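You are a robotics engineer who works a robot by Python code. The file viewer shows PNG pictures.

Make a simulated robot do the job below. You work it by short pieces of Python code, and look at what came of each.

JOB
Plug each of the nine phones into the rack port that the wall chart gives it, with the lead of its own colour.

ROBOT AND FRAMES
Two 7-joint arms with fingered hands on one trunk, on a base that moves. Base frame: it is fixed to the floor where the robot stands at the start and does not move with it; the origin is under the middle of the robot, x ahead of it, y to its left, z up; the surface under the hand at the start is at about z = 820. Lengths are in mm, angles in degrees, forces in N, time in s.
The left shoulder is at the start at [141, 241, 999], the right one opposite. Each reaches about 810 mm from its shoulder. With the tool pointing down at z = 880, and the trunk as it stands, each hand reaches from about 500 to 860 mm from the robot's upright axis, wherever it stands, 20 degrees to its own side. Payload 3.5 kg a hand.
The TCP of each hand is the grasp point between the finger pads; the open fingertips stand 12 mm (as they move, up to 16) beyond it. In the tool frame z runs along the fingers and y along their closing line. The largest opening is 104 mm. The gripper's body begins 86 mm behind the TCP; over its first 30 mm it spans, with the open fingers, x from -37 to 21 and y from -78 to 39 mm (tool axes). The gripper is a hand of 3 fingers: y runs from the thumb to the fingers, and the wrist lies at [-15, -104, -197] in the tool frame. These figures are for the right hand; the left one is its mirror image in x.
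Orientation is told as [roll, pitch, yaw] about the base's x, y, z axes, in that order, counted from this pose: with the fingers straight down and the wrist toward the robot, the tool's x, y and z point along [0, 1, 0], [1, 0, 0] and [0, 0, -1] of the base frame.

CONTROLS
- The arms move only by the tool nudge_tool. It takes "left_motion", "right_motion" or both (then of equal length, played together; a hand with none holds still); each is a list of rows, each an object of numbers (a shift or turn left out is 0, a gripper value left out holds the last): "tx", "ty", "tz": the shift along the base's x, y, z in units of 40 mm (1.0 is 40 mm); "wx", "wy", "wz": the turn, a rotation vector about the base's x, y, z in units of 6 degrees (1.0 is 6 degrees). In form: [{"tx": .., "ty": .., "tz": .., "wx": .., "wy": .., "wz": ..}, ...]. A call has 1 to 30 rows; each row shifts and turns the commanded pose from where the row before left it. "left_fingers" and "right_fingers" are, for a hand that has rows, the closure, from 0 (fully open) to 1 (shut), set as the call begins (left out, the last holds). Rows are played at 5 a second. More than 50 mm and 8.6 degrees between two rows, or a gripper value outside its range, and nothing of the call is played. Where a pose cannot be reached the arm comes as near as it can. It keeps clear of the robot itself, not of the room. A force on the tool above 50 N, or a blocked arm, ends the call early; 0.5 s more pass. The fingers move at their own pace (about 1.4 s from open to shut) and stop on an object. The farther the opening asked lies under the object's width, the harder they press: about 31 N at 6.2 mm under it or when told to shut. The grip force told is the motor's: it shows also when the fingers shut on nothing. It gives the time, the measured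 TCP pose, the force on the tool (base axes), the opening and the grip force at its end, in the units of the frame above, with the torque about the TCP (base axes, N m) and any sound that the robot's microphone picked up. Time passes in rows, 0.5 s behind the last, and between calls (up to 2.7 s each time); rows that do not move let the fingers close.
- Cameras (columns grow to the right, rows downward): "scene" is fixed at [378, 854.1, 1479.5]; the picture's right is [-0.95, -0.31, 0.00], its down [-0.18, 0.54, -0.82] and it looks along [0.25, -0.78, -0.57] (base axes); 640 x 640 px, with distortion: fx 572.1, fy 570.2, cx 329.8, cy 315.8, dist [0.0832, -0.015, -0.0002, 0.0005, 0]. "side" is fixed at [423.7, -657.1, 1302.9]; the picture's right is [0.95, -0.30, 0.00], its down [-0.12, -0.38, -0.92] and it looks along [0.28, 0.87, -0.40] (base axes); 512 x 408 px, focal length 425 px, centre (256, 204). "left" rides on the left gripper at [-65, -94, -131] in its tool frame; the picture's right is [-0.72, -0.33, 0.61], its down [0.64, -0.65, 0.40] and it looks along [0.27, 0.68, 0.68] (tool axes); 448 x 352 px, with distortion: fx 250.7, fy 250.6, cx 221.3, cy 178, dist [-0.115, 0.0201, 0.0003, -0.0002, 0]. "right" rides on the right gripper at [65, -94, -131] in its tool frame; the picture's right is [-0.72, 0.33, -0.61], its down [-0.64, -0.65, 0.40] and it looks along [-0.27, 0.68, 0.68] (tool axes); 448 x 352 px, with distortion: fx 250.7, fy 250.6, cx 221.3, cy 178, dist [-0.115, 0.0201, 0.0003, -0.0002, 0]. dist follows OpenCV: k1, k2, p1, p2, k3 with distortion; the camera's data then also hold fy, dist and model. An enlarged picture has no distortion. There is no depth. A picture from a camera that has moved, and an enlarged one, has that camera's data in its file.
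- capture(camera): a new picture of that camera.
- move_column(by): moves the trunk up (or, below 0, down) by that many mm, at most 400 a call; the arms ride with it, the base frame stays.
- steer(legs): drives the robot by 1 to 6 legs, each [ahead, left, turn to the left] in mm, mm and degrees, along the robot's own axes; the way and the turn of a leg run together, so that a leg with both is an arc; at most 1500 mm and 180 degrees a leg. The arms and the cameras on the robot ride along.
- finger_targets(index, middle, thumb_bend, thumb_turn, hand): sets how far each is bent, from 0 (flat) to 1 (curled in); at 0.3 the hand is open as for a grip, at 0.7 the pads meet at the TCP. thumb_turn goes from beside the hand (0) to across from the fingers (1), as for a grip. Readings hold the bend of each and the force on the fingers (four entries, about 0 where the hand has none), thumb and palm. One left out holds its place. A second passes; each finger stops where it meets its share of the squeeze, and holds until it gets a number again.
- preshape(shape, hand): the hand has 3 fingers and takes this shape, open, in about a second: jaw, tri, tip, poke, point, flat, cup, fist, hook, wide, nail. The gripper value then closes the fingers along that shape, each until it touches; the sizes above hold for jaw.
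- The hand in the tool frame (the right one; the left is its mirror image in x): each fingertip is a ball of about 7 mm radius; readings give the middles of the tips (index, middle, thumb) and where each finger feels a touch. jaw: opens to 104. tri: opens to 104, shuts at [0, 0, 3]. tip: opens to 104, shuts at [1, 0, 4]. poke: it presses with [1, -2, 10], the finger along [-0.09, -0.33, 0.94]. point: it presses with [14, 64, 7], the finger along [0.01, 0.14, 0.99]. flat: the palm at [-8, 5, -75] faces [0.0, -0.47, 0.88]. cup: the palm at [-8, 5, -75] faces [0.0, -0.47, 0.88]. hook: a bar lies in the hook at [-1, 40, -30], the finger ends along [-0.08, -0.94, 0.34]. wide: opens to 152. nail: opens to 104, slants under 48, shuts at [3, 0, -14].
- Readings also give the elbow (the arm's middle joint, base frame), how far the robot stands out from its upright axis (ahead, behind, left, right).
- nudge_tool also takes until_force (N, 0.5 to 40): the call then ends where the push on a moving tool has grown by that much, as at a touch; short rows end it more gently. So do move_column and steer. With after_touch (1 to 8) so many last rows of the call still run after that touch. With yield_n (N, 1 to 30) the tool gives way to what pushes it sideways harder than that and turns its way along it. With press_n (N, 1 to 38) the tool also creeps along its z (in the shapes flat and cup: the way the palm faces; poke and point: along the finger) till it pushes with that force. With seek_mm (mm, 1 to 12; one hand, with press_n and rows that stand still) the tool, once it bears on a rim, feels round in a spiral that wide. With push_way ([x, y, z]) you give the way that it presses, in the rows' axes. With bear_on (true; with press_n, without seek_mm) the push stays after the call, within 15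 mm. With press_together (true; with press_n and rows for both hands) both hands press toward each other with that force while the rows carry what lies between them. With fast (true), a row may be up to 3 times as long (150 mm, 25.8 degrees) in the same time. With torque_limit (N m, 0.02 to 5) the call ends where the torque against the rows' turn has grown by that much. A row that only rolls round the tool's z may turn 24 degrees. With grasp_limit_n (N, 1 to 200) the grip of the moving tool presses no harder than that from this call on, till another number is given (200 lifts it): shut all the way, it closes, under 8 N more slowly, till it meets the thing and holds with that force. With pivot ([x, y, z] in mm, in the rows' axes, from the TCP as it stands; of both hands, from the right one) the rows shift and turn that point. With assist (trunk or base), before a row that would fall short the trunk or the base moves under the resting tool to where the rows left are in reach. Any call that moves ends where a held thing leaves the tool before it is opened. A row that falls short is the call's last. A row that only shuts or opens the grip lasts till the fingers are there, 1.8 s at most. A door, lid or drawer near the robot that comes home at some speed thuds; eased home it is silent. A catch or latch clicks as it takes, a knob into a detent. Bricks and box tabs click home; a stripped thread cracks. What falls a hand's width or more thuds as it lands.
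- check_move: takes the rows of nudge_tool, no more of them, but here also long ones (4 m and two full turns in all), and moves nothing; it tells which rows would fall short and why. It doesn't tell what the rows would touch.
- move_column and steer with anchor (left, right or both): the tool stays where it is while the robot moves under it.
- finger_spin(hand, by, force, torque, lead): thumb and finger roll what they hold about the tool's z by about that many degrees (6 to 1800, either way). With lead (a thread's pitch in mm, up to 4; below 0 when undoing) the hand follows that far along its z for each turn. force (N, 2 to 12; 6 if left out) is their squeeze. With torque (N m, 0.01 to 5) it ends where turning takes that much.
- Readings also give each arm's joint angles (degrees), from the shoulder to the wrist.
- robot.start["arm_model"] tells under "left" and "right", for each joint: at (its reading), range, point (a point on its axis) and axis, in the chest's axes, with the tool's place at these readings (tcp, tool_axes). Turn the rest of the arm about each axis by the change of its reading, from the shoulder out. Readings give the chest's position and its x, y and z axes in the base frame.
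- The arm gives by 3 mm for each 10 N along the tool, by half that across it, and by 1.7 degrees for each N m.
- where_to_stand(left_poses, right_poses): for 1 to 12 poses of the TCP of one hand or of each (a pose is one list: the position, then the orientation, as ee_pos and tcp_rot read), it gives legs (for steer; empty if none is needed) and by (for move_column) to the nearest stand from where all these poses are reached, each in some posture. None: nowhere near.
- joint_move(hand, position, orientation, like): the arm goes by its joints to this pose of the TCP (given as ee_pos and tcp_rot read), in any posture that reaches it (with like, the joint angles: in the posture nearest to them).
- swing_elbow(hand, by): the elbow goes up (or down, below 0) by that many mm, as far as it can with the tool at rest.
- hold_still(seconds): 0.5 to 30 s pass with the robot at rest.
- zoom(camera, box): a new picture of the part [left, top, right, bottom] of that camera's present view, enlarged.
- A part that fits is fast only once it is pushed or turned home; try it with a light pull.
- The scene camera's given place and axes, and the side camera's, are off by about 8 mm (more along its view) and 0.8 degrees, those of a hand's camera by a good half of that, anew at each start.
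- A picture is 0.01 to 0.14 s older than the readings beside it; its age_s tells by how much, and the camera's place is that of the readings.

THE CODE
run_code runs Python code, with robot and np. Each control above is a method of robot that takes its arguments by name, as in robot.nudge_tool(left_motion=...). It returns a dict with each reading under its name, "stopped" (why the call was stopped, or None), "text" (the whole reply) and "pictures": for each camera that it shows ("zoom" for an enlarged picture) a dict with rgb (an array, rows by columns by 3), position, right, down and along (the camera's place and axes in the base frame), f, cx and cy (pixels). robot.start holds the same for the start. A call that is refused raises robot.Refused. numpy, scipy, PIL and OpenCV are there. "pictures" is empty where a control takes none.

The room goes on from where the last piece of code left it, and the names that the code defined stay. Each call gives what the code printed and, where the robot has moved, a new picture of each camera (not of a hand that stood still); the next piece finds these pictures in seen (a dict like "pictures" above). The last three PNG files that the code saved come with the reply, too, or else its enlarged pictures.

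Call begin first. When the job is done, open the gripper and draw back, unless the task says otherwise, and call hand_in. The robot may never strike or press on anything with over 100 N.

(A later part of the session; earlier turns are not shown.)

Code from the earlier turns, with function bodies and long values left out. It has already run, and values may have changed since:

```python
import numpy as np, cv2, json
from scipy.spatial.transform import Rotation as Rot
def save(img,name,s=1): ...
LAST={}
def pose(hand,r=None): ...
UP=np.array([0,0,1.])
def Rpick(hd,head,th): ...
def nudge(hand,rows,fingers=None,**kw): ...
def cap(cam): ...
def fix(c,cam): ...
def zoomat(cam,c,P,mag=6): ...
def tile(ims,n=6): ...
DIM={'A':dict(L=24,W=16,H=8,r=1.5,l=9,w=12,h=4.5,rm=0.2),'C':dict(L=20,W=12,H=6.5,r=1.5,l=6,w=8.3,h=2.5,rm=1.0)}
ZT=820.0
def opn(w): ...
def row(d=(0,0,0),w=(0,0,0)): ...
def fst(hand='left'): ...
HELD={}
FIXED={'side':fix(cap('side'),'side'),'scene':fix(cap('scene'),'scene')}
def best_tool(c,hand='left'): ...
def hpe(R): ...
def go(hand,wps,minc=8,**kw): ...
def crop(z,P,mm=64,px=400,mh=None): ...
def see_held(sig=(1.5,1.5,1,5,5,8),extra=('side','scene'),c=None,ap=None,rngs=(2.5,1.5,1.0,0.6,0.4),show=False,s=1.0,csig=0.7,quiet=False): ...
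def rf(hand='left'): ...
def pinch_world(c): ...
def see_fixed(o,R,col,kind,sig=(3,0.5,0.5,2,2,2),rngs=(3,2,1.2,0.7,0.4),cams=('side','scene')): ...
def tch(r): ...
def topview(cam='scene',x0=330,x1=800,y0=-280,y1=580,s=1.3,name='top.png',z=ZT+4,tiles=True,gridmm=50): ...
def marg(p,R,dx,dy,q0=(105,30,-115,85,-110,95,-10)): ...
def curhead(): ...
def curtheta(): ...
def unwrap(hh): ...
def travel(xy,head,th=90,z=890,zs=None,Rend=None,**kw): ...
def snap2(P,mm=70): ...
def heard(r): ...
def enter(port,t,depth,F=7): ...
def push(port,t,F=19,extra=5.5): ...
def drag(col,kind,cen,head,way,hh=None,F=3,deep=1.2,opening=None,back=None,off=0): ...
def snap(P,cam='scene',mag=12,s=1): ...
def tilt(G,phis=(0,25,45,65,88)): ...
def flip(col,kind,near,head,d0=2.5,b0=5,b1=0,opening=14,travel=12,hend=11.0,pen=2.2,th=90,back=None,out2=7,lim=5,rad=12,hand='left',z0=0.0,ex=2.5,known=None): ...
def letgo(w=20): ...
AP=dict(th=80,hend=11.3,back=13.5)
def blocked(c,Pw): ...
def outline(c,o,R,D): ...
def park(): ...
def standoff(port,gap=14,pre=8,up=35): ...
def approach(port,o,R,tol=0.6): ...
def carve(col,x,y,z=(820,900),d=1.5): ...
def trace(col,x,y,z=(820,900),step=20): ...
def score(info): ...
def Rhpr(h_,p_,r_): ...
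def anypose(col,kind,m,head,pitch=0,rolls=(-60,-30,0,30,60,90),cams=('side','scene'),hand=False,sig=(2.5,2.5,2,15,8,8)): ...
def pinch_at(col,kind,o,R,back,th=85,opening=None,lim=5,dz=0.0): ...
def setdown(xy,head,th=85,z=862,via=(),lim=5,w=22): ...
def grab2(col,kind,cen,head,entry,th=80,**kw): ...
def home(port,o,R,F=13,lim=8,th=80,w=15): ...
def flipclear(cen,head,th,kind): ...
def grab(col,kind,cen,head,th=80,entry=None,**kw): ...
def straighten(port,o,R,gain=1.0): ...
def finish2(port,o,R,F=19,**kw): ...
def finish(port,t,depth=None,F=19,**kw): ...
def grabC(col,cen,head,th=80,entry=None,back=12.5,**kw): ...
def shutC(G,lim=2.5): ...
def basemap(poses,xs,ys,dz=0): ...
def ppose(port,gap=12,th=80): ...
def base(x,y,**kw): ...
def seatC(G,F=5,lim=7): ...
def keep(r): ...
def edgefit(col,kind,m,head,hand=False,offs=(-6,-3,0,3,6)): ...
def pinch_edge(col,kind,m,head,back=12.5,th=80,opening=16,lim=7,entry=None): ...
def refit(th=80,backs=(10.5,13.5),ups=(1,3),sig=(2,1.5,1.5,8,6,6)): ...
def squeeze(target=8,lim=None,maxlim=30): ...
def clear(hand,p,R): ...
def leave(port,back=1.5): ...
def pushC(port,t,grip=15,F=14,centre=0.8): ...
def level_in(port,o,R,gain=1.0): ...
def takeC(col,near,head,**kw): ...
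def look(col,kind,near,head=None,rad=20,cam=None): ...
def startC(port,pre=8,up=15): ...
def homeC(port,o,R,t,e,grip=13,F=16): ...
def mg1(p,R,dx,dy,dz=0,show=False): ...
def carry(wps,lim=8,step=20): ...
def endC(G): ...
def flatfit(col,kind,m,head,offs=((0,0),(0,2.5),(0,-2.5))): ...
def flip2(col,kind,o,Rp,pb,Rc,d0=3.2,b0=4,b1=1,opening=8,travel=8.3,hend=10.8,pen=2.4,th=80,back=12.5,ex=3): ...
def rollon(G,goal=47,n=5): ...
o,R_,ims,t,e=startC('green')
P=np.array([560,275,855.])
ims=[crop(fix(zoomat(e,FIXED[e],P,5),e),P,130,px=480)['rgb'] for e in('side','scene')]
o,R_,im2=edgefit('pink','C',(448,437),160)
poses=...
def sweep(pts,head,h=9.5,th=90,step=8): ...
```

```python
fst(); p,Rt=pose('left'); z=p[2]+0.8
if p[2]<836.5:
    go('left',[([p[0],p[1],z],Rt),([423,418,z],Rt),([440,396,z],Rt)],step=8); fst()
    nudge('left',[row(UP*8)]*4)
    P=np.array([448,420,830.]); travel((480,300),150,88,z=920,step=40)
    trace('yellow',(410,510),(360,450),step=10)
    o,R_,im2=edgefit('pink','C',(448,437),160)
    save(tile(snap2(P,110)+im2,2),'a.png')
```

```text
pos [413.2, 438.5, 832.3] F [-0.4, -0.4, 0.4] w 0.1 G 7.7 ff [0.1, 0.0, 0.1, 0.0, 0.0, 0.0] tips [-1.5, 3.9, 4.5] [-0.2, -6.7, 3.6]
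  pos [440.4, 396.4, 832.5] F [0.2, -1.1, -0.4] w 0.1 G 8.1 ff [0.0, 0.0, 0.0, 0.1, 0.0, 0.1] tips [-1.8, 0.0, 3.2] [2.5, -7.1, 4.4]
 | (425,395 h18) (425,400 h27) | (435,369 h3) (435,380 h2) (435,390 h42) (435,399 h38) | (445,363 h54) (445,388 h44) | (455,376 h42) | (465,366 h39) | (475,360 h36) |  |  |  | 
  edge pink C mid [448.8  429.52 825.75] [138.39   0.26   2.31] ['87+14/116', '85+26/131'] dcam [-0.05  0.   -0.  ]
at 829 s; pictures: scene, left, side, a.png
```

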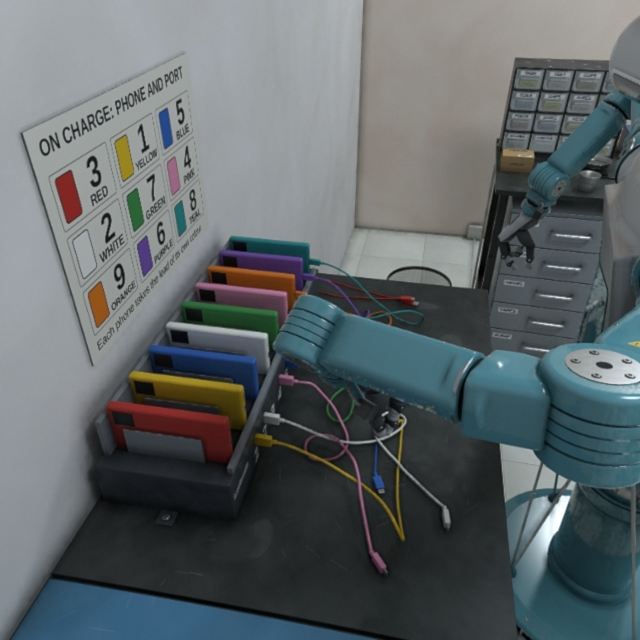

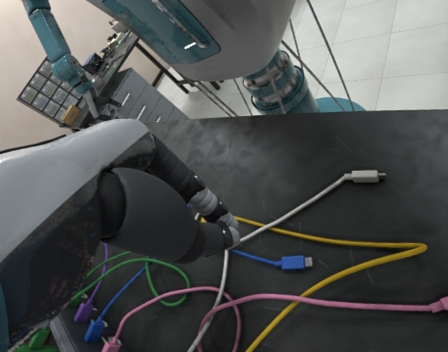

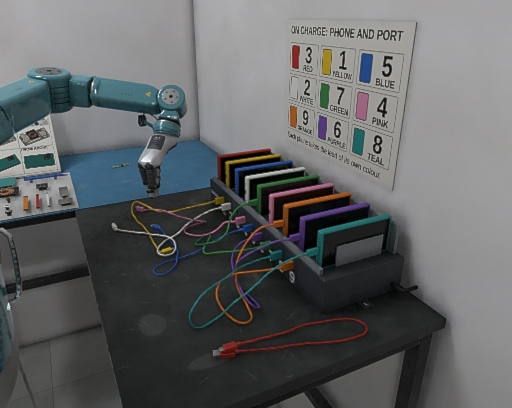

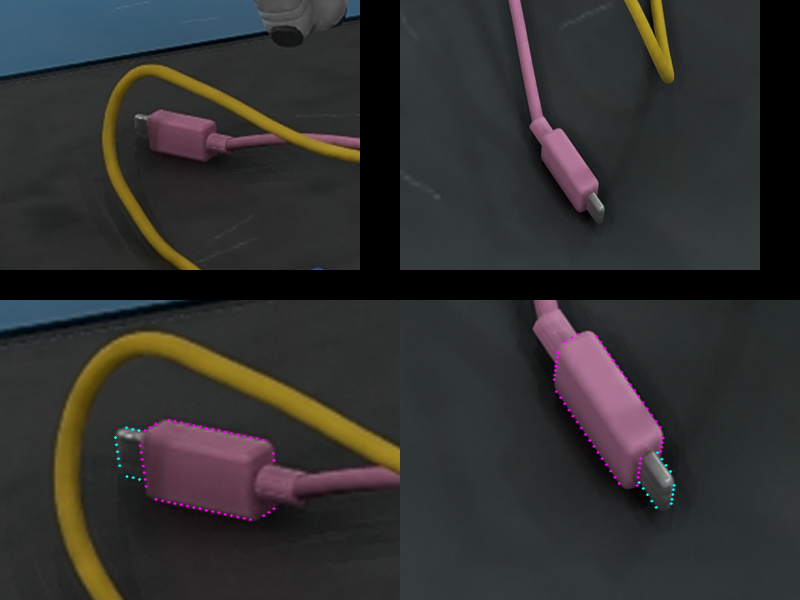

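```python
def pinch_edge(col,kind,m,head,back=13,th=80,opening=15,lim=7,entry=None,h=8.8):
    D=DIM[kind]; flipclear(m,head,th,kind)
    if entry is None: travel(m[:2],head,th,z=853,fingers=opn(opening),step=40,dstep=8)
    else:
        travel(entry,head,th,z=853,fingers=opn(opening),step=40,dstep=8); go('left',[([m[0],m[1],853],Rpick('left',head,th))],step=15)
    nudge('left',[{}]*2)
    o,R,ims=edgefit(col,kind,m,head,hand=True,offs=(-3,0,3)); head=unwrap(hpe(R)[0])
    c=fix(cap('left'),'left'); pb,Rc,pc=best_tool(c); q=o-R[:,0]*back; R1=Rpick('left',head,th); rv=Rot.from_matrix(R1@Rc.T).as_rotvec(degrees=True)
    d=q-(pb+R1@np.array([0,-0.8,3.7])); d[2]=ZT+h-(pb+R1@np.array([0,0,3.7]))[2]
    nudge('left',[row((d[0]/2,d[1]/2,0),rv/2)]*2+[row((0,0,d[2]*0.4)),row((0,0,d[2]*0.35)),row((0,0,d[2]*0.25)),{}]); fst()
    if LAST['left_wrist_force'][2]>1.8: nudge('left',[row(UP*1)])
    nudge('left',[{}]*2,fingers=1,grasp_limit_n=2.5); nudge('left',[{}]*2,fingers=1,grasp_limit_n=lim); fst(); print(LAST.get('left_touch'))
    HELD['col']=col; HELD['kind']=kind
    nudge('left',[row(UP*3),row(UP*6),{}]); fst()
    o,R,im2=refit(th); return ims+im2
ims=pinch_edge('pink','C',o-R_[:,0]*11,unwrap(hpe(R_)[0]),entry=(456,438))
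save(tile(ims,3),'a.png')
```

```text
edge pink C mid [448.75 429.54 825.73] [138.17   0.14   2.25] ['44+29/128', '86+16/116', '69+26/131'] dcam [-1.3  0.2 -0.2]
  pos [448.2, 428.6, 832.8] F [0.5, 1.2, 2.9] w 16.1 G 0.0 ff [0.0, 0.0, 0.0, 0.0, 2.9, 0.1] tips [-0.1, 15.3, 4.3] [-0.3, -15.3, 2.3]
  pos [449.5, 427.2, 833.5] F [0.3, 0.0, 1.9] w 0.0 G 6.4 ff [8.7, 0.1, 0.1, 0.1, 8.6, 0.0] tips [-1.6, 8.7, 4.9] [-0.6, -8.3, 4.0]
[[-0.8, 4.4, 5.0], None, [0.2, -2.9, 4.1]]
  pos [448.6, 427.8, 841.6] F [0.3, 0.8, -0.1] w 0.0 G 7.2 ff [8.5, 0.1, 0.0, 0.0, 8.6, 0.0] tips [-1.6, 8.7, 4.9] [1.6, -8.2, 4.2]
 held theta 79.0 skew -6.4 roll 4.9 pinch in plug [-12.28   3.52   0.72] ['29+29/127', '22+0/114', '37+26/132'] | world [439.54 436.54 834.17] [131.73  -0.98   4.65] dcam [-1.28 -0.77  1.04]
at 836 s; pictures: scene, left, side, a.png
```

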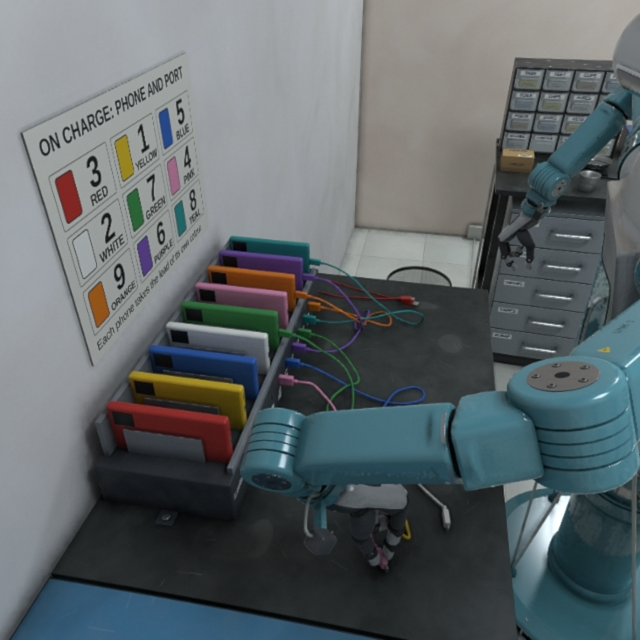

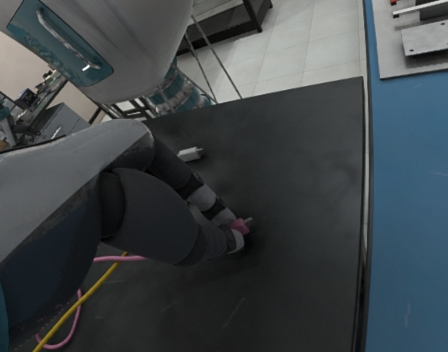

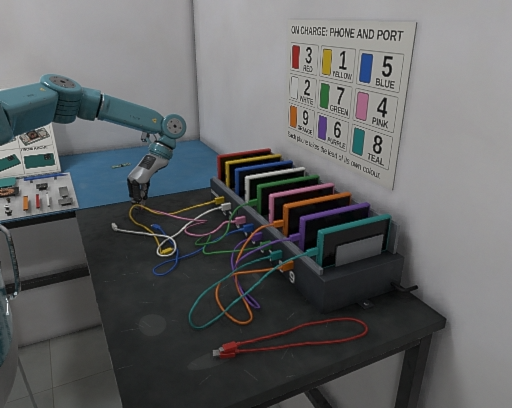

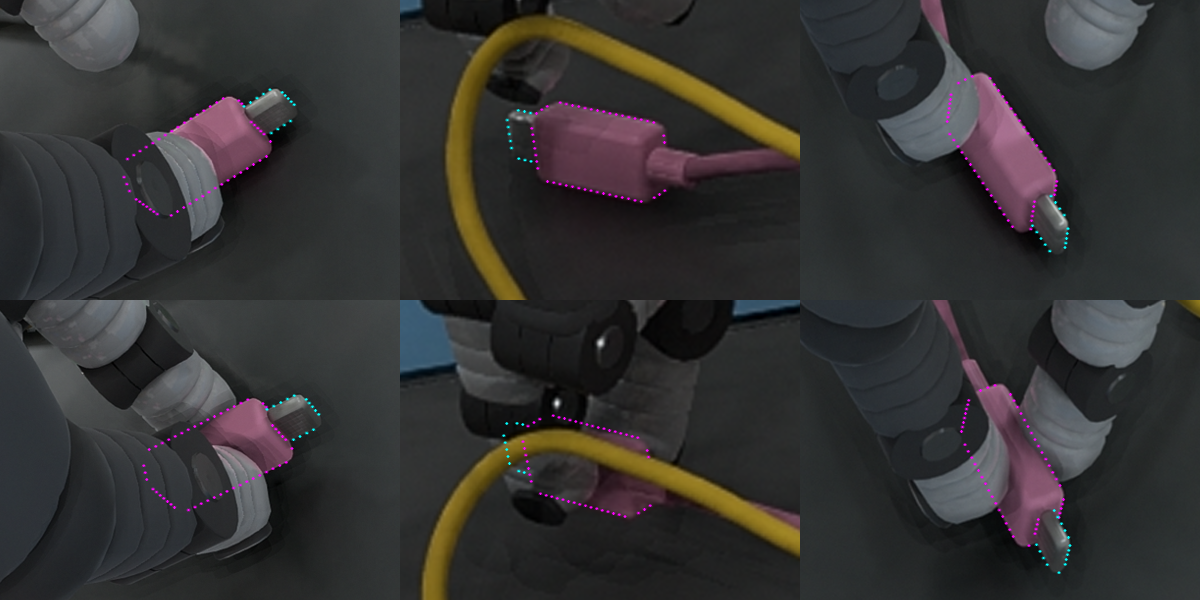

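```python
carry([(458,438,882,135,85)],lim=8)
keep(robot.move_column(by=70)); fst()
carry([(490,410,958,100,88),(515,340,965,55,85),(535,250,985,20,80),(560,150,995,8,80)],lim=8); fst()
keep(robot.move_column(by=-70,anchor='left')); fst()
base(70,-110)
carry([(625,88,965,12,80)],lim=8); fst()
o,R_,ims,c=see_held(sig=(1.5,1.5,1,8,8,8))
P=np.array([560,200,880.]); ims+=[crop(fix(zoomat(e,FIXED[e],P,2.5),e),P,300,px=400)['rgb'] for e in('side','scene')]
save(tile(ims,3),'a.png')
```

```text
pos [458.4, 438.0, 951.3] F [-0.4, -0.3, 0.1] w 0.0 G 7.8 ff [9.7, 0.1, 0.0, 0.0, 9.7, 0.1] tips [-1.3, 7.8, 5.2] [1.6, -8.2, 4.2]
  pos [559.8, 148.8, 996.7] F [-1.0, 0.6, -0.1] w 0.0 G 8.0 ff [9.2, 0.1, 0.0, 0.0, 9.2, 0.0] tips [-0.6, 8.5, 5.1] [0.1, -6.7, 4.2]
  pos [559.2, 149.6, 996.4] F [-0.5, 1.0, -0.1] w 0.0 G 8.1 ff [9.2, 0.0, 0.0, 0.0, 9.2, 0.0] tips [-0.6, 8.5, 5.1] [0.1, -6.7, 4.2]
 base [73.2, -110.6, -0.0] 
  pos [624.8, 88.2, 965.2] F [-0.4, -0.3, 0.4] w 0.0 G 8.5 ff [9.2, 0.0, 0.0, 0.1, 9.2, 0.0] tips [-0.6, 8.5, 5.1] [0.1, -6.7, 4.2]
 held theta 85.4 skew -7.6 roll 4.3 pinch in plug [-12.05   4.46   1.28] ['22+25/128', '27+12/120', '38+27/120'] | world [637.88  89.02 958.16] [4.32 5.46 3.67] dcam [ 0.15  0.18 -0.41]
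at 849 s; pictures: scene, right, left, side, a.png
```

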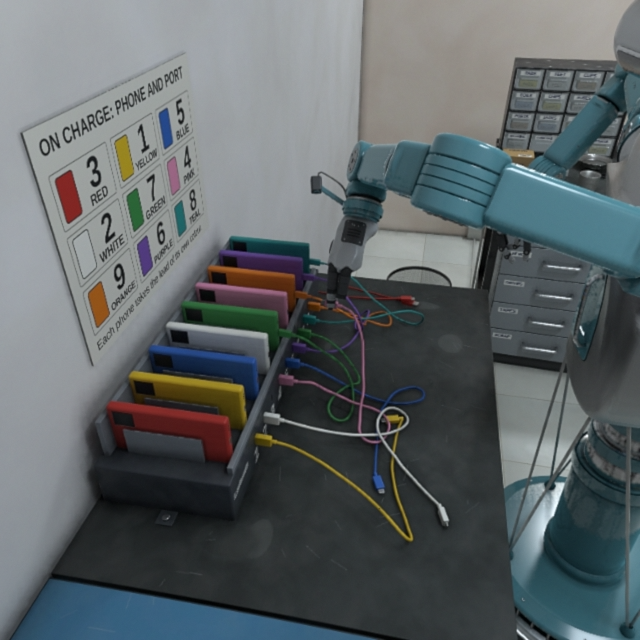

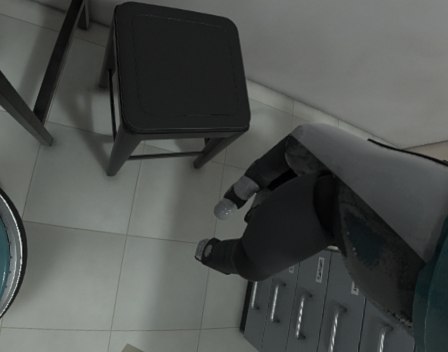

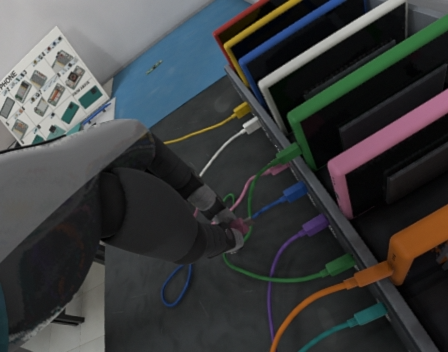

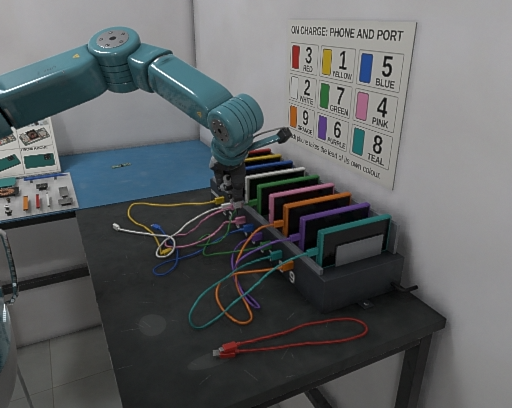

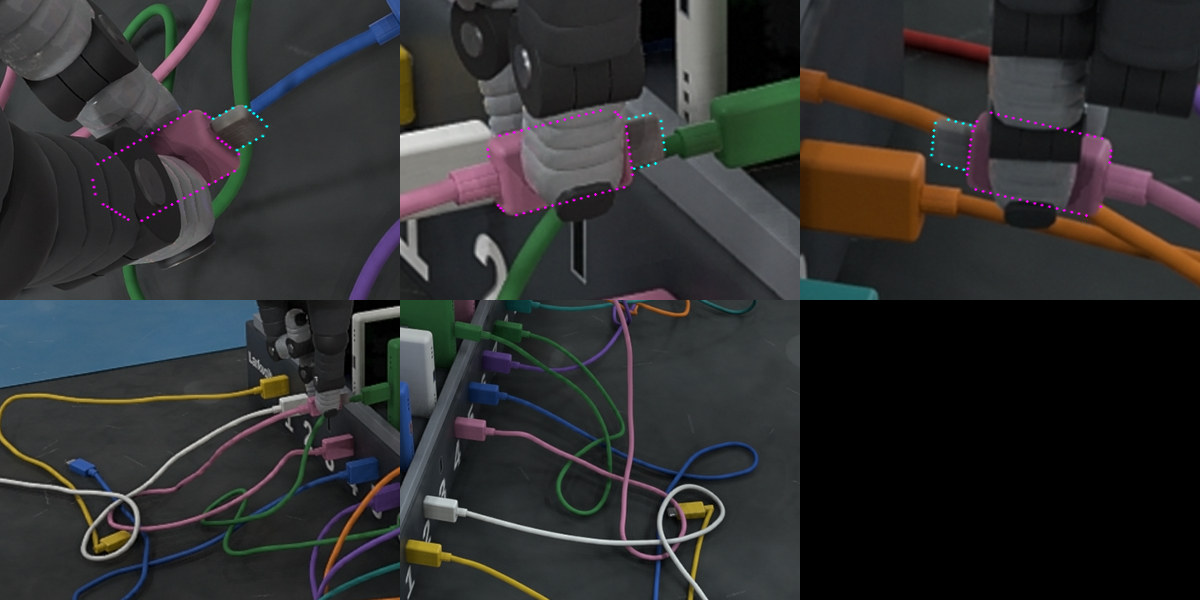

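```python
o,R_,ims,t,e=startC('pink')
homeC('pink',o,R_,t,e,grip=12)
park(); topview();
```

```text
held theta 85.6 skew -7.5 roll 4.5 pinch in plug [-11.99   4.63   1.35] ['21+26/128', '27+13/120', '36+27/120'] | world [637.89  89.   958.18] [4.41 5.64 3.87] dcam [ 0.13  0.   -0.15]
 end clearance (4.1, 'thMCP', 'ph orange')
 held theta 86.0 skew -7.2 roll 4.9 pinch in plug [-12.     4.34   1.17] ['20+20/127', '22+0/119', '33+20/120'] | world [686.44  93.12 930.39] [ 8.25  0.42 -0.09] dcam [-0.14 -0.47 -0.01]
  >> tip vs port (in,left,up) [-10.37  -1.79   0.83] turn (roll,pitch down,yaw) [ 0.09 -0.42  0.08]
 held theta 86.0 skew -7.3 roll 4.4 pinch in plug [-11.95   4.9    1.36] ['26+18/118', '23+0/119', '34+28/120'] | world [691.87  95.79 929.74] [ 8.21 -0.12 -0.42] dcam [-1.12 -0.5  -0.69]
  >> tip vs port (in,left,up) [-4.62  0.08  0.11] turn (roll,pitch down,yaw) [0.42 0.12 0.04]
 held theta 86.1 skew -7.0 roll 4.2 pinch in plug [-11.91   5.02   1.52] ['28+15/115', '21+0/119', '33+29/120'] | world [694.52  96.56 928.65] [ 8.44  0.08 -0.06] dcam [ 0.06 -0.09 -0.59]
  >> tip vs port (in,left,up) [-1.88  0.49 -0.95] turn (roll,pitch down,yaw) [ 0.06 -0.08  0.27]
 held theta 86.1 skew -7.2 roll 4.1 pinch in plug [-12.07   4.71   1.28] ['29+13/113', '21+0/119', '34+29/120'] | world [694.7   96.41 929.69] [ 8.26  0.04 -0.16] dcam [ 0.07 -1.13 -0.2 ]
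  >> tip vs port (in,left,up) [-1.73  0.3   0.08] turn (roll,pitch down,yaw) [ 0.16 -0.04  0.09]
 enter: F [-3.44  0.7   0.7 ]  []
 held theta 84.4 skew -7.5 roll 4.5 pinch in plug [-11.03   4.61   1.57] ['21+4/105', '26+0/104', '37+10/105'] | world [698.12  96.9  929.68] [ 8.13 -1.78  0.34] dcam [ 0.4   0.43 -0.21]
  >> tip vs port (in,left,up) [ 1.73  0.28 -0.14] turn (roll,pitch down,yaw) [-0.34  1.78 -0.03]
  pos [687.1, 93.2, 938.0] F [-3.5, 0.2, 0.7] w 0.0 G 8.0 ff [9.6, 0.1, 0.0, 0.0, 8.9, 0.0] tips [-0.6, 8.5, 5.1] [0.1, -6.7, 4.2]
  pos [687.5, 93.0, 937.8] F [-3.3, 0.2, 0.7] w 0.0 G 12.5 ff [13.7, 0.1, 0.0, 0.0, 13.3, 0.0] tips [-0.6, 8.5, 5.1] [1.0, -5.6, 3.5]
 pushC: f0 3.2 F [-4.    0.27  0.9 ] stop
  pos [690.4, 93.0, 939.4] F [-4.0, -0.3, 0.9] w 0.0 G 11.7 ff [13.7, 0.0, 0.0, 0.1, 13.4, 0.0] tips [-1.1, 10.2, 5.5] [1.6, -5.8, 3.0]
 held theta 79.4 skew -6.2 roll 4.3 pinch in plug [-9.48  4.04  1.9 ] ['6+0/81', '25+0/97', '21+3/99'] | world [699.47  97.88 930.79] [ 9.46 -6.97  0.56] dcam [ 0.2  -0.42 -0.2 ]
  >> tip vs port (in,left,up) [3.15 1.21 0.38] turn (roll,pitch down,yaw) [-0.64  6.97  1.32]
 fixed ['35+5/100', '57+9/101'] released [ 3.06  0.01 -0.11] [ 0.83 -1.17 -0.79]
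  [sound] ['heard: snap']
 home: f0 2.9 F [-10.63   0.52   0.2 ]  ['heard: snap']
 fixed ['26+0/80', '46+0/72'] pushed [ 6.97 -0.58  0.19] [ 0.83 -1.25  1.36]
 fixed ['38+0/93', '70+0/75'] left alone [6.88 0.95 0.16] [ 0.37 -1.53 -5.26]
at 871 s; pictures: scene, left, side, a.png, top.png
```

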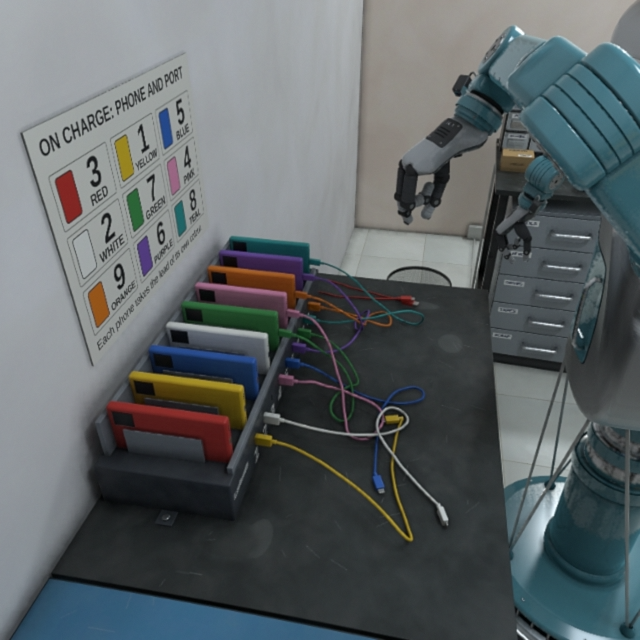

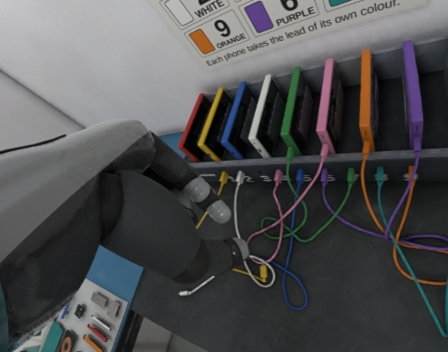

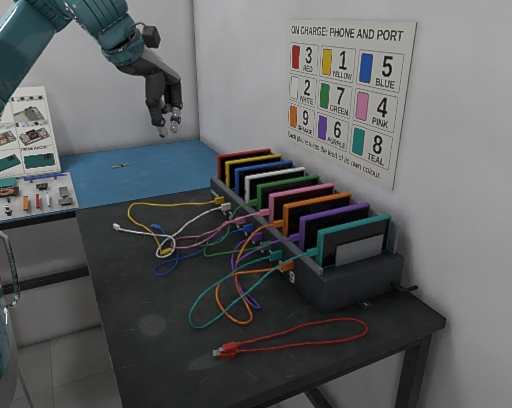

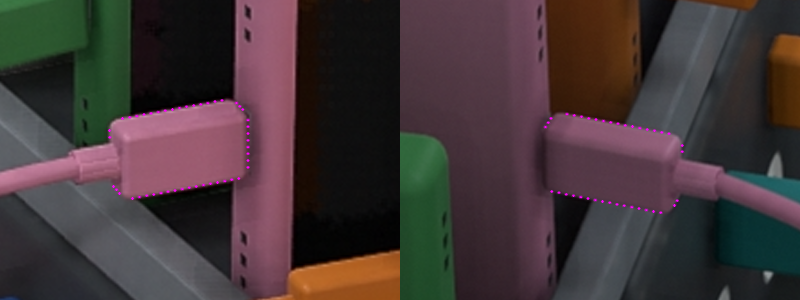

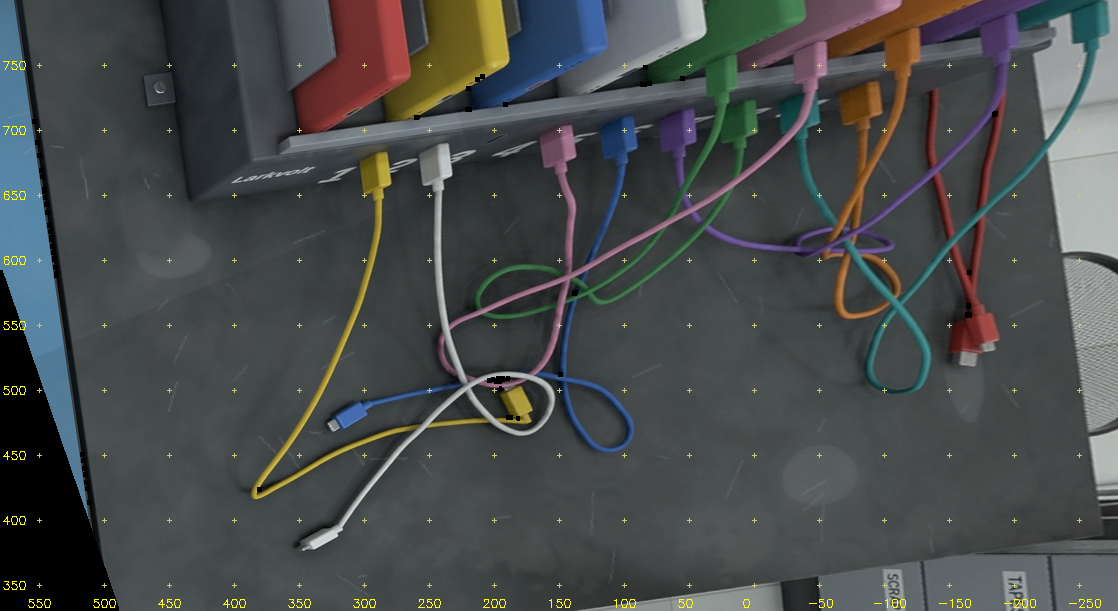

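```python
oC,RC,ims=anypose('red','C',(547,-165,831),188,rolls=(0,20,-20))
oA,RA,im2=anypose('red','A',(541,-162,824),180,rolls=(0,))
save(tile(ims+im2,2),'a.png'); trace('red',(560,840),(-220,-100)); trace('teal',(480,700),(-130,20))
poses=[((547,-168,835),Rpick('left',188,85)),((450,-200,835),Rpick('left',200,85)),((540,-162,835),Rpick('left',182,80)),((540,-162,900),Rpick('left',140,88)),((540,-162,900),Rpick('left',100,88)),((540,-162,900),Rpick('left',50,85)),ppose('3',5)]
basemap(poses,(0,40,80),(-420,-360,-300,-240))
```

```text
pose red C mid [ 544.64 -162.75  832.81] [-169.6     3.54  -10.66] ['54+10/128', '39+26/119'] dcam [ 0.09 -0.    0.02]
  pose red A mid [ 540.03 -163.73  823.94] [171.31   0.32  -0.25] ['66+66/196', '76+68/221'] dcam [-0.02  0.   -0.  ]
(570,-167 h4) (570,-157 h10) | (590,-170 h1) (590,-155 h9) (590,-104 h48) | (610,-175 h2) (610,-157 h11) | (630,-177 h2) (630,-157 h11) (630,-148 h3) | (650,-179 h2) (650,-159 h15) (650,-146 h2) | (670,-181 h1) (670,-157 h18) | (690,-187 h2) (690,-159 h21) (690,-138 h2) | (710,-191 h2) (710,-162 h21) (710,-140 h1) | (730,-141 h2) |  |  |  |  |  | 
 | (510,-109 h17) (510,-92 h2) (510,-74 h42) (510,-57 h26) | (530,-104 h21) (530,-88 h6) (530,-58 h50) (530,-44 h38) | (550,-89 h19) (550,-82 h15) (550,-43 h50) | (570,-80 h28) (570,-73 h21) (570,-45 h62) (570,-29 h49) | (590,-82 h44) (590,-58 h21) (590,-46 h75) (590,-13 h48) | (610,-83 h59) (610,-46 h22) (610,0 h48) | (630,-84 h78) (630,-29 h22) (630,10 h47) | (650,-14 h24) (650,17 h46) | (670,-4 h28) (670,18 h46) | (690,2 h36) (690,10 h29) (690,14 h48) | 
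y -420 x0:  47  26  37  16   3   6  -1 | x40:  51  21  42  21   8   9  -1 | x80:  46  16  46  24  12  10  22
y -360 x0:  49  12  42  20   4   5  -1 | x40:  44   6  47  25  10   9  17 | x80:  38   0  46  29  14  11  35
y -300 x0:  42   0  47  23   4   3  -1 | x40:  35  -1  43  28  11   8  32 | x80:  28   6  38  32  16  11  28
y -240 x0:  35  -1  44  24  -1  -1  20 | x40:  27   6  37  31  11   5  27 | x80:  19  16  30  35  17   9  23
at 871 s; pictures: a.png
```

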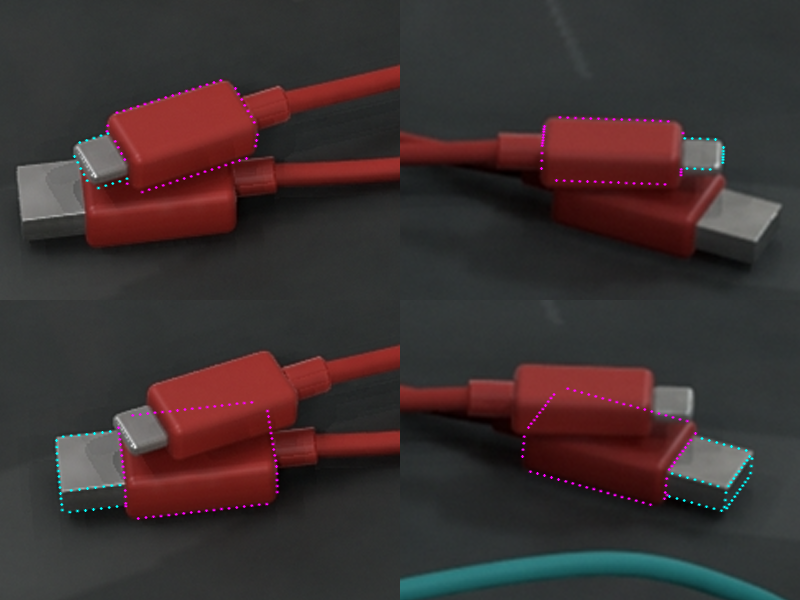

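```python
base(50,-400)
oC,RC,ims=anypose('red','C',(544.6,-162.7,832.8),190,pitch=3,rolls=(-10,))
ims=pinch_at('red','C',oC,RC,11,th=85,dz=0.8)
save(tile(ims,3),'b.png')
w=LAST['left_fingertips'][0][1]-LAST['left_fingertips'][2][1]; print(w)
if 19<w<26:
    ims=setdown((452,-135),172,z=858)
    travel((480,-200),172,88,z=950,step=40); topview(x0=380,x1=800,y0=-280,y1=50,s=2)
```

```text
base [46.9, -401.1, 0.1] 
  pose red C mid [ 544.68 -162.72  832.79] [-169.53    3.61  -10.65] ['53+11/128', '39+27/119'] dcam [0.11 0.   0.03]
  pose red C mid [ 544.63 -162.65  832.81] [-169.37    3.13  -12.63] ['26+20/127', '25+10/127', '8+28/119'] dcam [-0.48 -0.79  0.31]
  pos [544.0, -163.4, 838.1] F [0.2, -0.2, 0.8] w 21.4 G 0.0 ff [0.0, 0.1, 0.1, 0.0, 0.0, 0.0] tips [-0.3, 17.5, 4.5] [0.6, -18.0, 2.9]
  pos [543.9, -163.6, 837.8] F [0.6, -0.8, 1.0] w 9.2 G 5.0 ff [5.2, 0.1, 0.1, 0.0, 4.6, 0.0] tips [-1.4, 10.7, 3.7] [-0.8, -13.8, 2.8]
[[-0.8, 5.1, 4.7], None, [-1.3, -7.3, 4.5]]
24.5
  pos [451.6, -134.5, 836.7] F [-0.6, -0.1, -0.8] w 8.8 G 4.8 ff [4.2, 0.0, 0.0, 0.0, 4.3, 0.0] tips [-0.4, 8.7, 4.6] [-0.8, -13.8, 2.8]
  pos [453.3, -136.2, 833.0] F [0.5, -0.3, 0.8] w 8.5 G 4.7 ff [5.5, 0.0, 0.0, 0.1, 4.6, 0.0] tips [-0.4, 8.7, 4.6] [-0.8, -13.8, 2.8]
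at 893 s; pictures: scene, right, left, side, b.png, top.png
```

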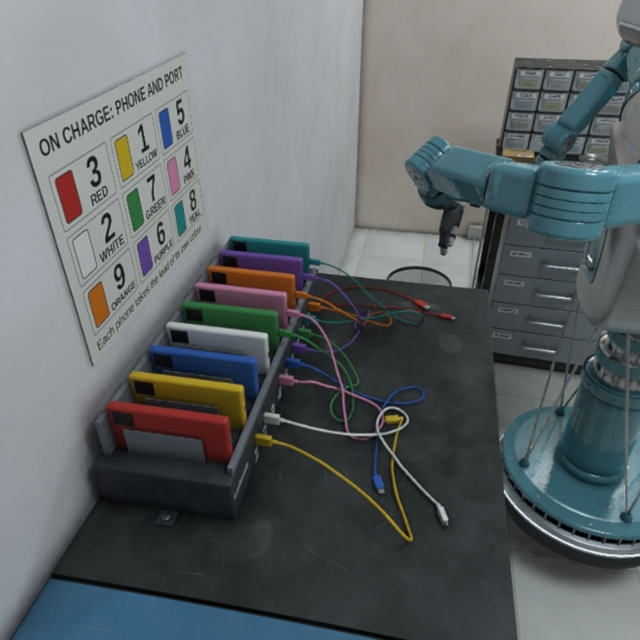

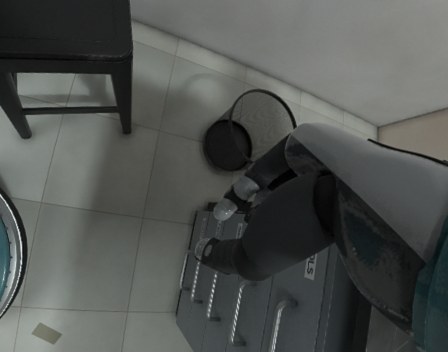

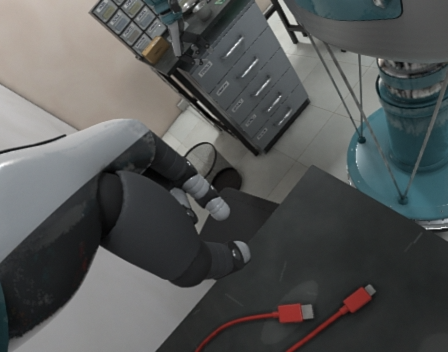

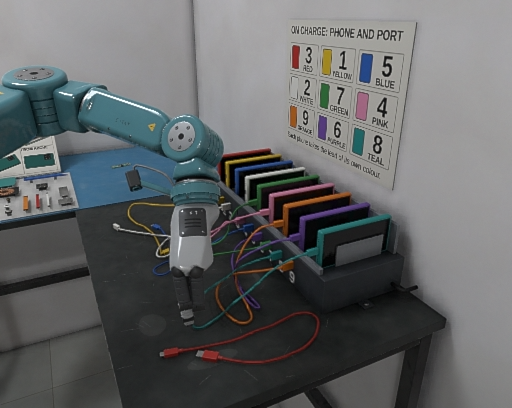

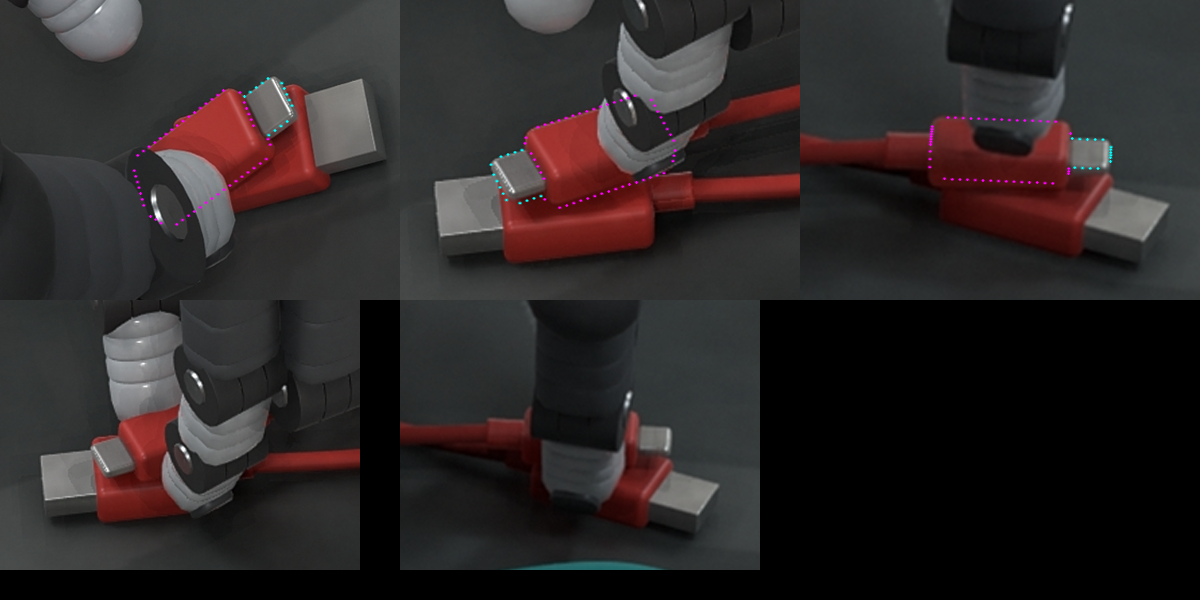

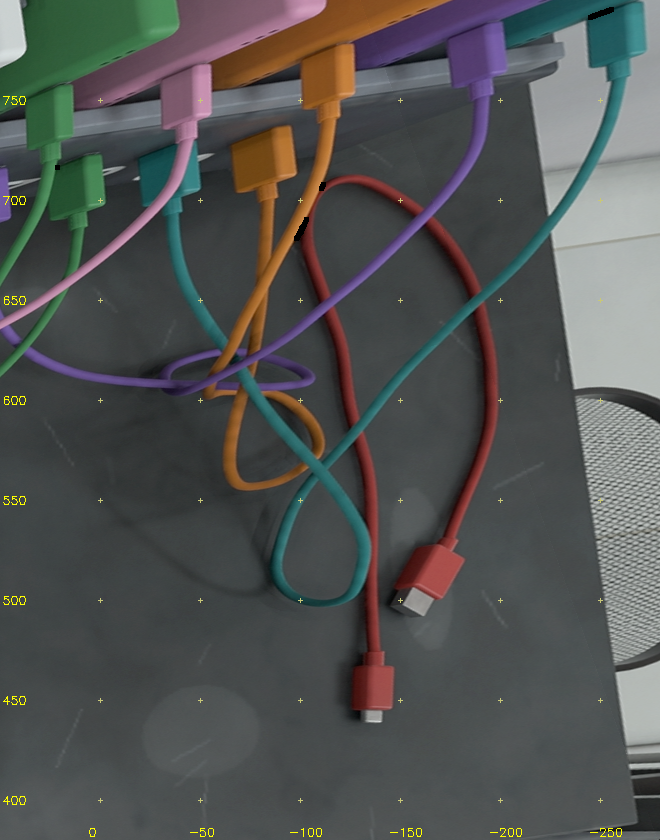

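```python
cen,hd_=look('red','A',(514,-166),150,rad=10); print(cen,hd_)
G=grab('red','A',cen,hd_,**AP)
save(tile(G['ims'],3),'a.png')
```

```text
scene red A centre [ 513.33 -164.48  824.01] [150.13  -0.68   1.8 ] 1.24 ['113+87/222']
  side red A centre [ 513.42 -164.03  824.02] [150.06   0.13  -2.02] 1.29 ['112+68/182']
[ 513.33 -164.48  824.01] 150.1298557387314
  left red A centre [ 513.16 -164.45  824.05] [149.96  -0.74   0.7 ] 0.73 ['70+53/198']
  pos [516.3, -162.6, 834.4] F [0.1, -0.4, -0.4] w 13.5 G 0.1 ff [0.1, 0.0, 0.1, 0.1, 0.2, 0.0] tips [-0.4, 14.0, 4.7] [0.4, -17.1, 2.5]
None
  pos [519.7, -156.7, 834.3] F [-0.1, -0.2, 0.5] w 2.0 G 4.8 ff [4.6, 0.1, 0.0, 0.0, 4.6, 0.1] tips [-2.0, 9.0, 4.5] [-0.4, -10.0, 3.1]
[[-0.8, 4.1, 4.3], None, [-1.6, -4.7, 3.9]]
 held theta 81.7 skew -5.4 roll 5.7 pinch in plug [-15.01   0.5   -0.28] ['69+58/220', '11+50/182', '63+58/223'] | world [ 507.57 -147.86  830.45] [144.85   1.47   5.47] dcam [ 0.29 -0.6   0.54]
at 899 s; pictures: scene, left, side, a.png
```

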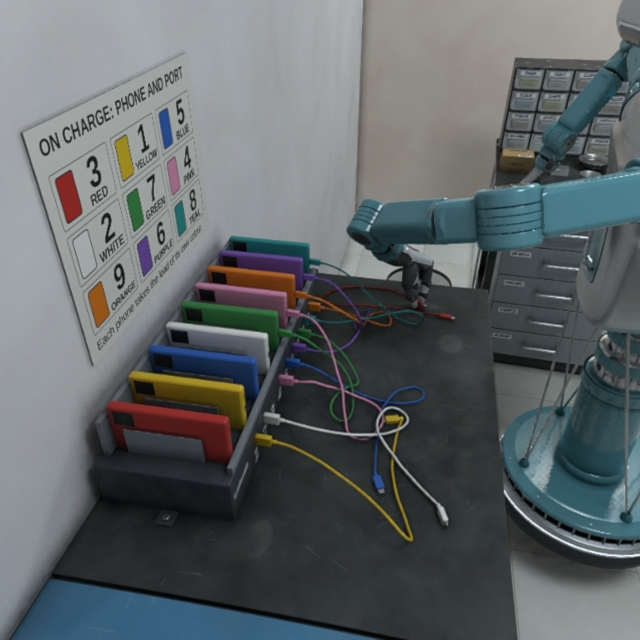

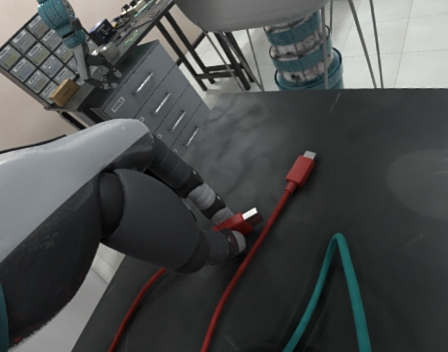

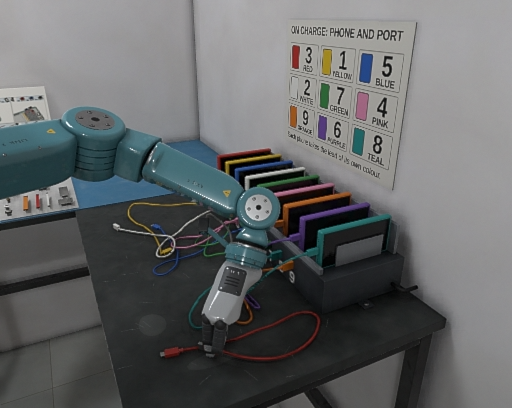

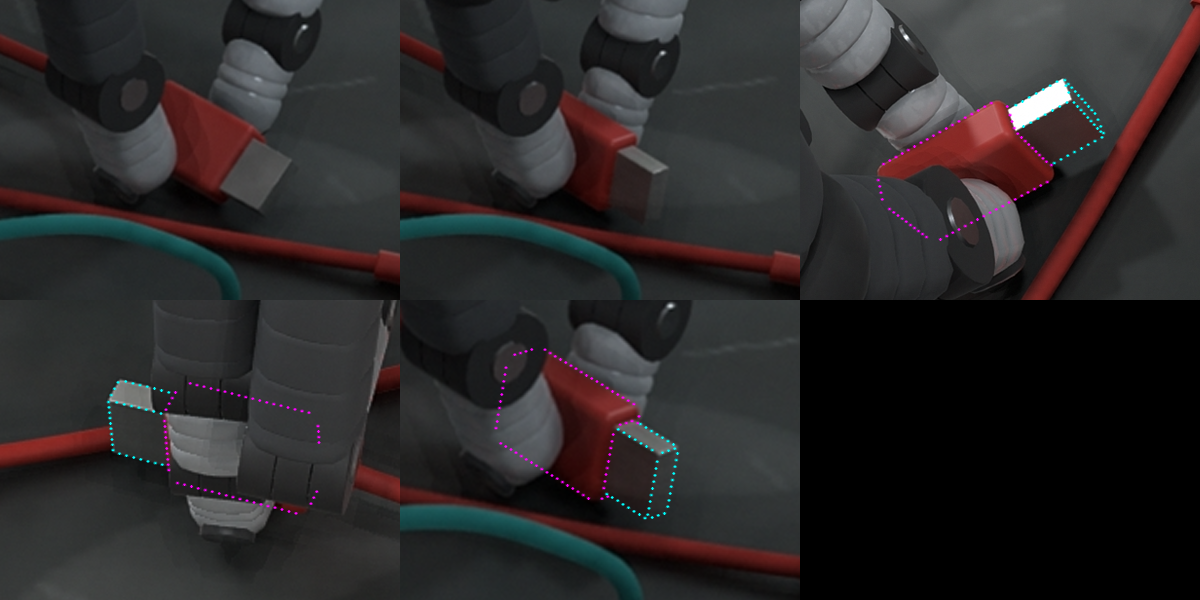

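```python
nudge('left',[row(UP*8)]*2,fingers=1,grasp_limit_n=8)
carry([(522,-170,895,148,85)],lim=8)
keep(robot.move_column(by=120)); fst()
carry([(540,-172,1015,100,88),(555,-170,1020,50,85),(565,-160,1130,15,80)],lim=8); fst()
P=np.array([560,-130,900.]); ims=[crop(fix(zoomat(e,FIXED[e],P,2),e),P,400,px=480)['rgb'] for e in('side','scene')]
save(tile(ims,2),'a.png')
```

```text
pos [522.7, -169.0, 1012.7] F [0.3, 0.0, 0.6] w 3.9 G 7.9 ff [7.6, 0.0, 0.0, 0.0, 7.6, 0.0] tips [-1.3, 8.2, 3.8] [-0.4, -10.0, 3.1]
  pos [565.6, -160.2, 1133.5] F [-0.2, -0.4, -0.8] w 2.7 G 8.0 ff [7.8, 0.0, 0.0, 0.0, 7.8, 0.1] tips [-1.3, 8.2, 3.8] [-0.4, -10.0, 3.1]
at 908 s; pictures: scene, right, left, side, a.png
```

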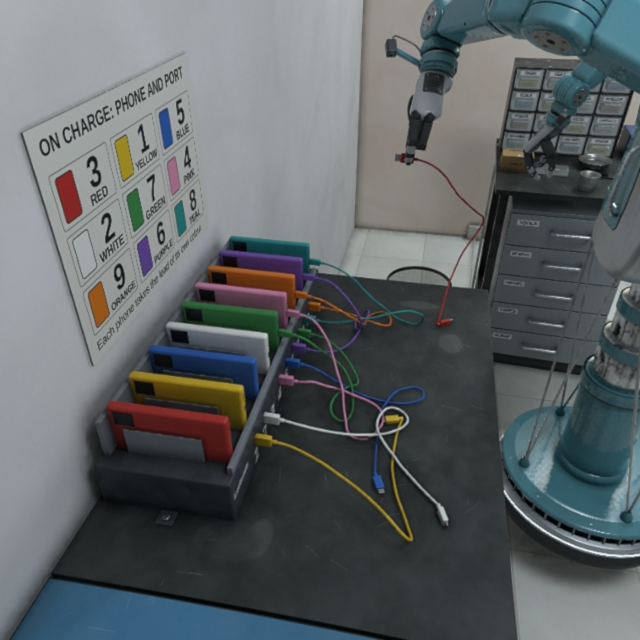

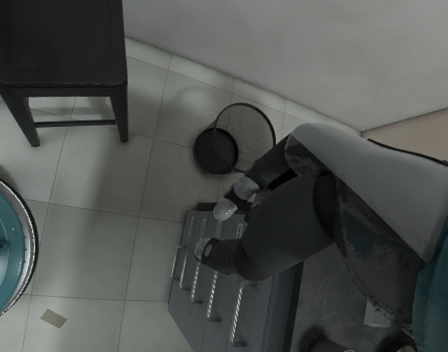

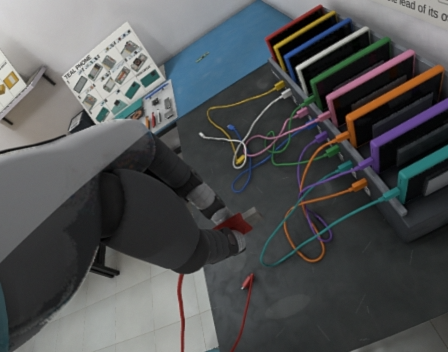

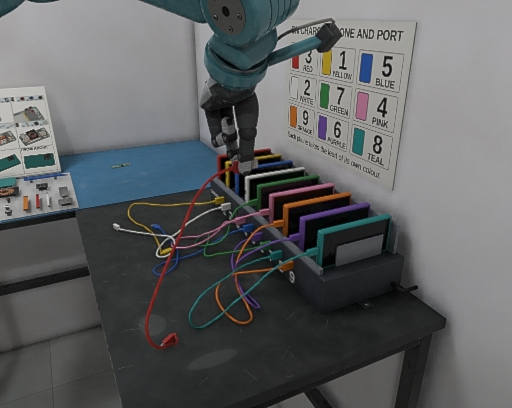

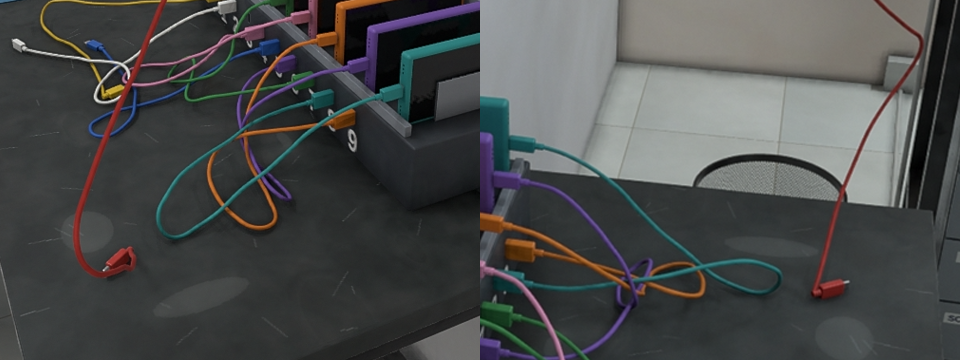

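```python
carry([(585,-120,1120,10,80)],lim=8)
base(60,-260)
keep(robot.move_column(by=-60)); carry([(600,120,1030,10,80)],lim=8)
keep(robot.move_column(by=-60)); carry([(600,225,950,12,80),(606,232,915,12,80)],lim=8); fst()
P=np.array([540,100,860.]); im2=[crop(fix(zoomat(e,FIXED[e],P,2),e),P,400,px=400)['rgb'] for e in('side','scene')]
o,R_,ims,t,e=standoff('3')
save(tile(ims+im2,3),'a.png')
```

```text
base [58.0, -256.3, 0.1] 
  pos [607.9, 233.8, 913.7] F [0.9, -0.2, 0.1] w 1.0 G 8.0 ff [7.8, 0.1, 0.0, 0.0, 7.9, 0.1] tips [-2.0, 7.7, 3.3] [-1.3, -10.1, 3.1]
 held theta 83.2 skew -2.4 roll 2.2 pinch in plug [-15.44   0.32  -1.16] ['70+63/197', '36+49/184', '48+66/183'] | world [623.7  234.16 910.78] [9.49 3.62 1.56] dcam [ 1.17  0.27 -0.76]
 end clearance (9.2, 'iPIP', 'rack')
 held theta 83.2 skew -2.6 roll 2.2 pinch in plug [-15.34   0.71  -0.91] ['65+65/197', '33+37/184', '40+69/183'] | world [646.53 236.97 867.28] [ 8.25 -0.18 -0.06] dcam [-0.89 -0.23 -1.2 ]
  >> tip vs port (in,left,up) [-15.94  -1.72  -0.38] turn (roll,pitch down,yaw) [0.06 0.18 0.08]
at 920 s; pictures: scene, right, left, side, a.png
```

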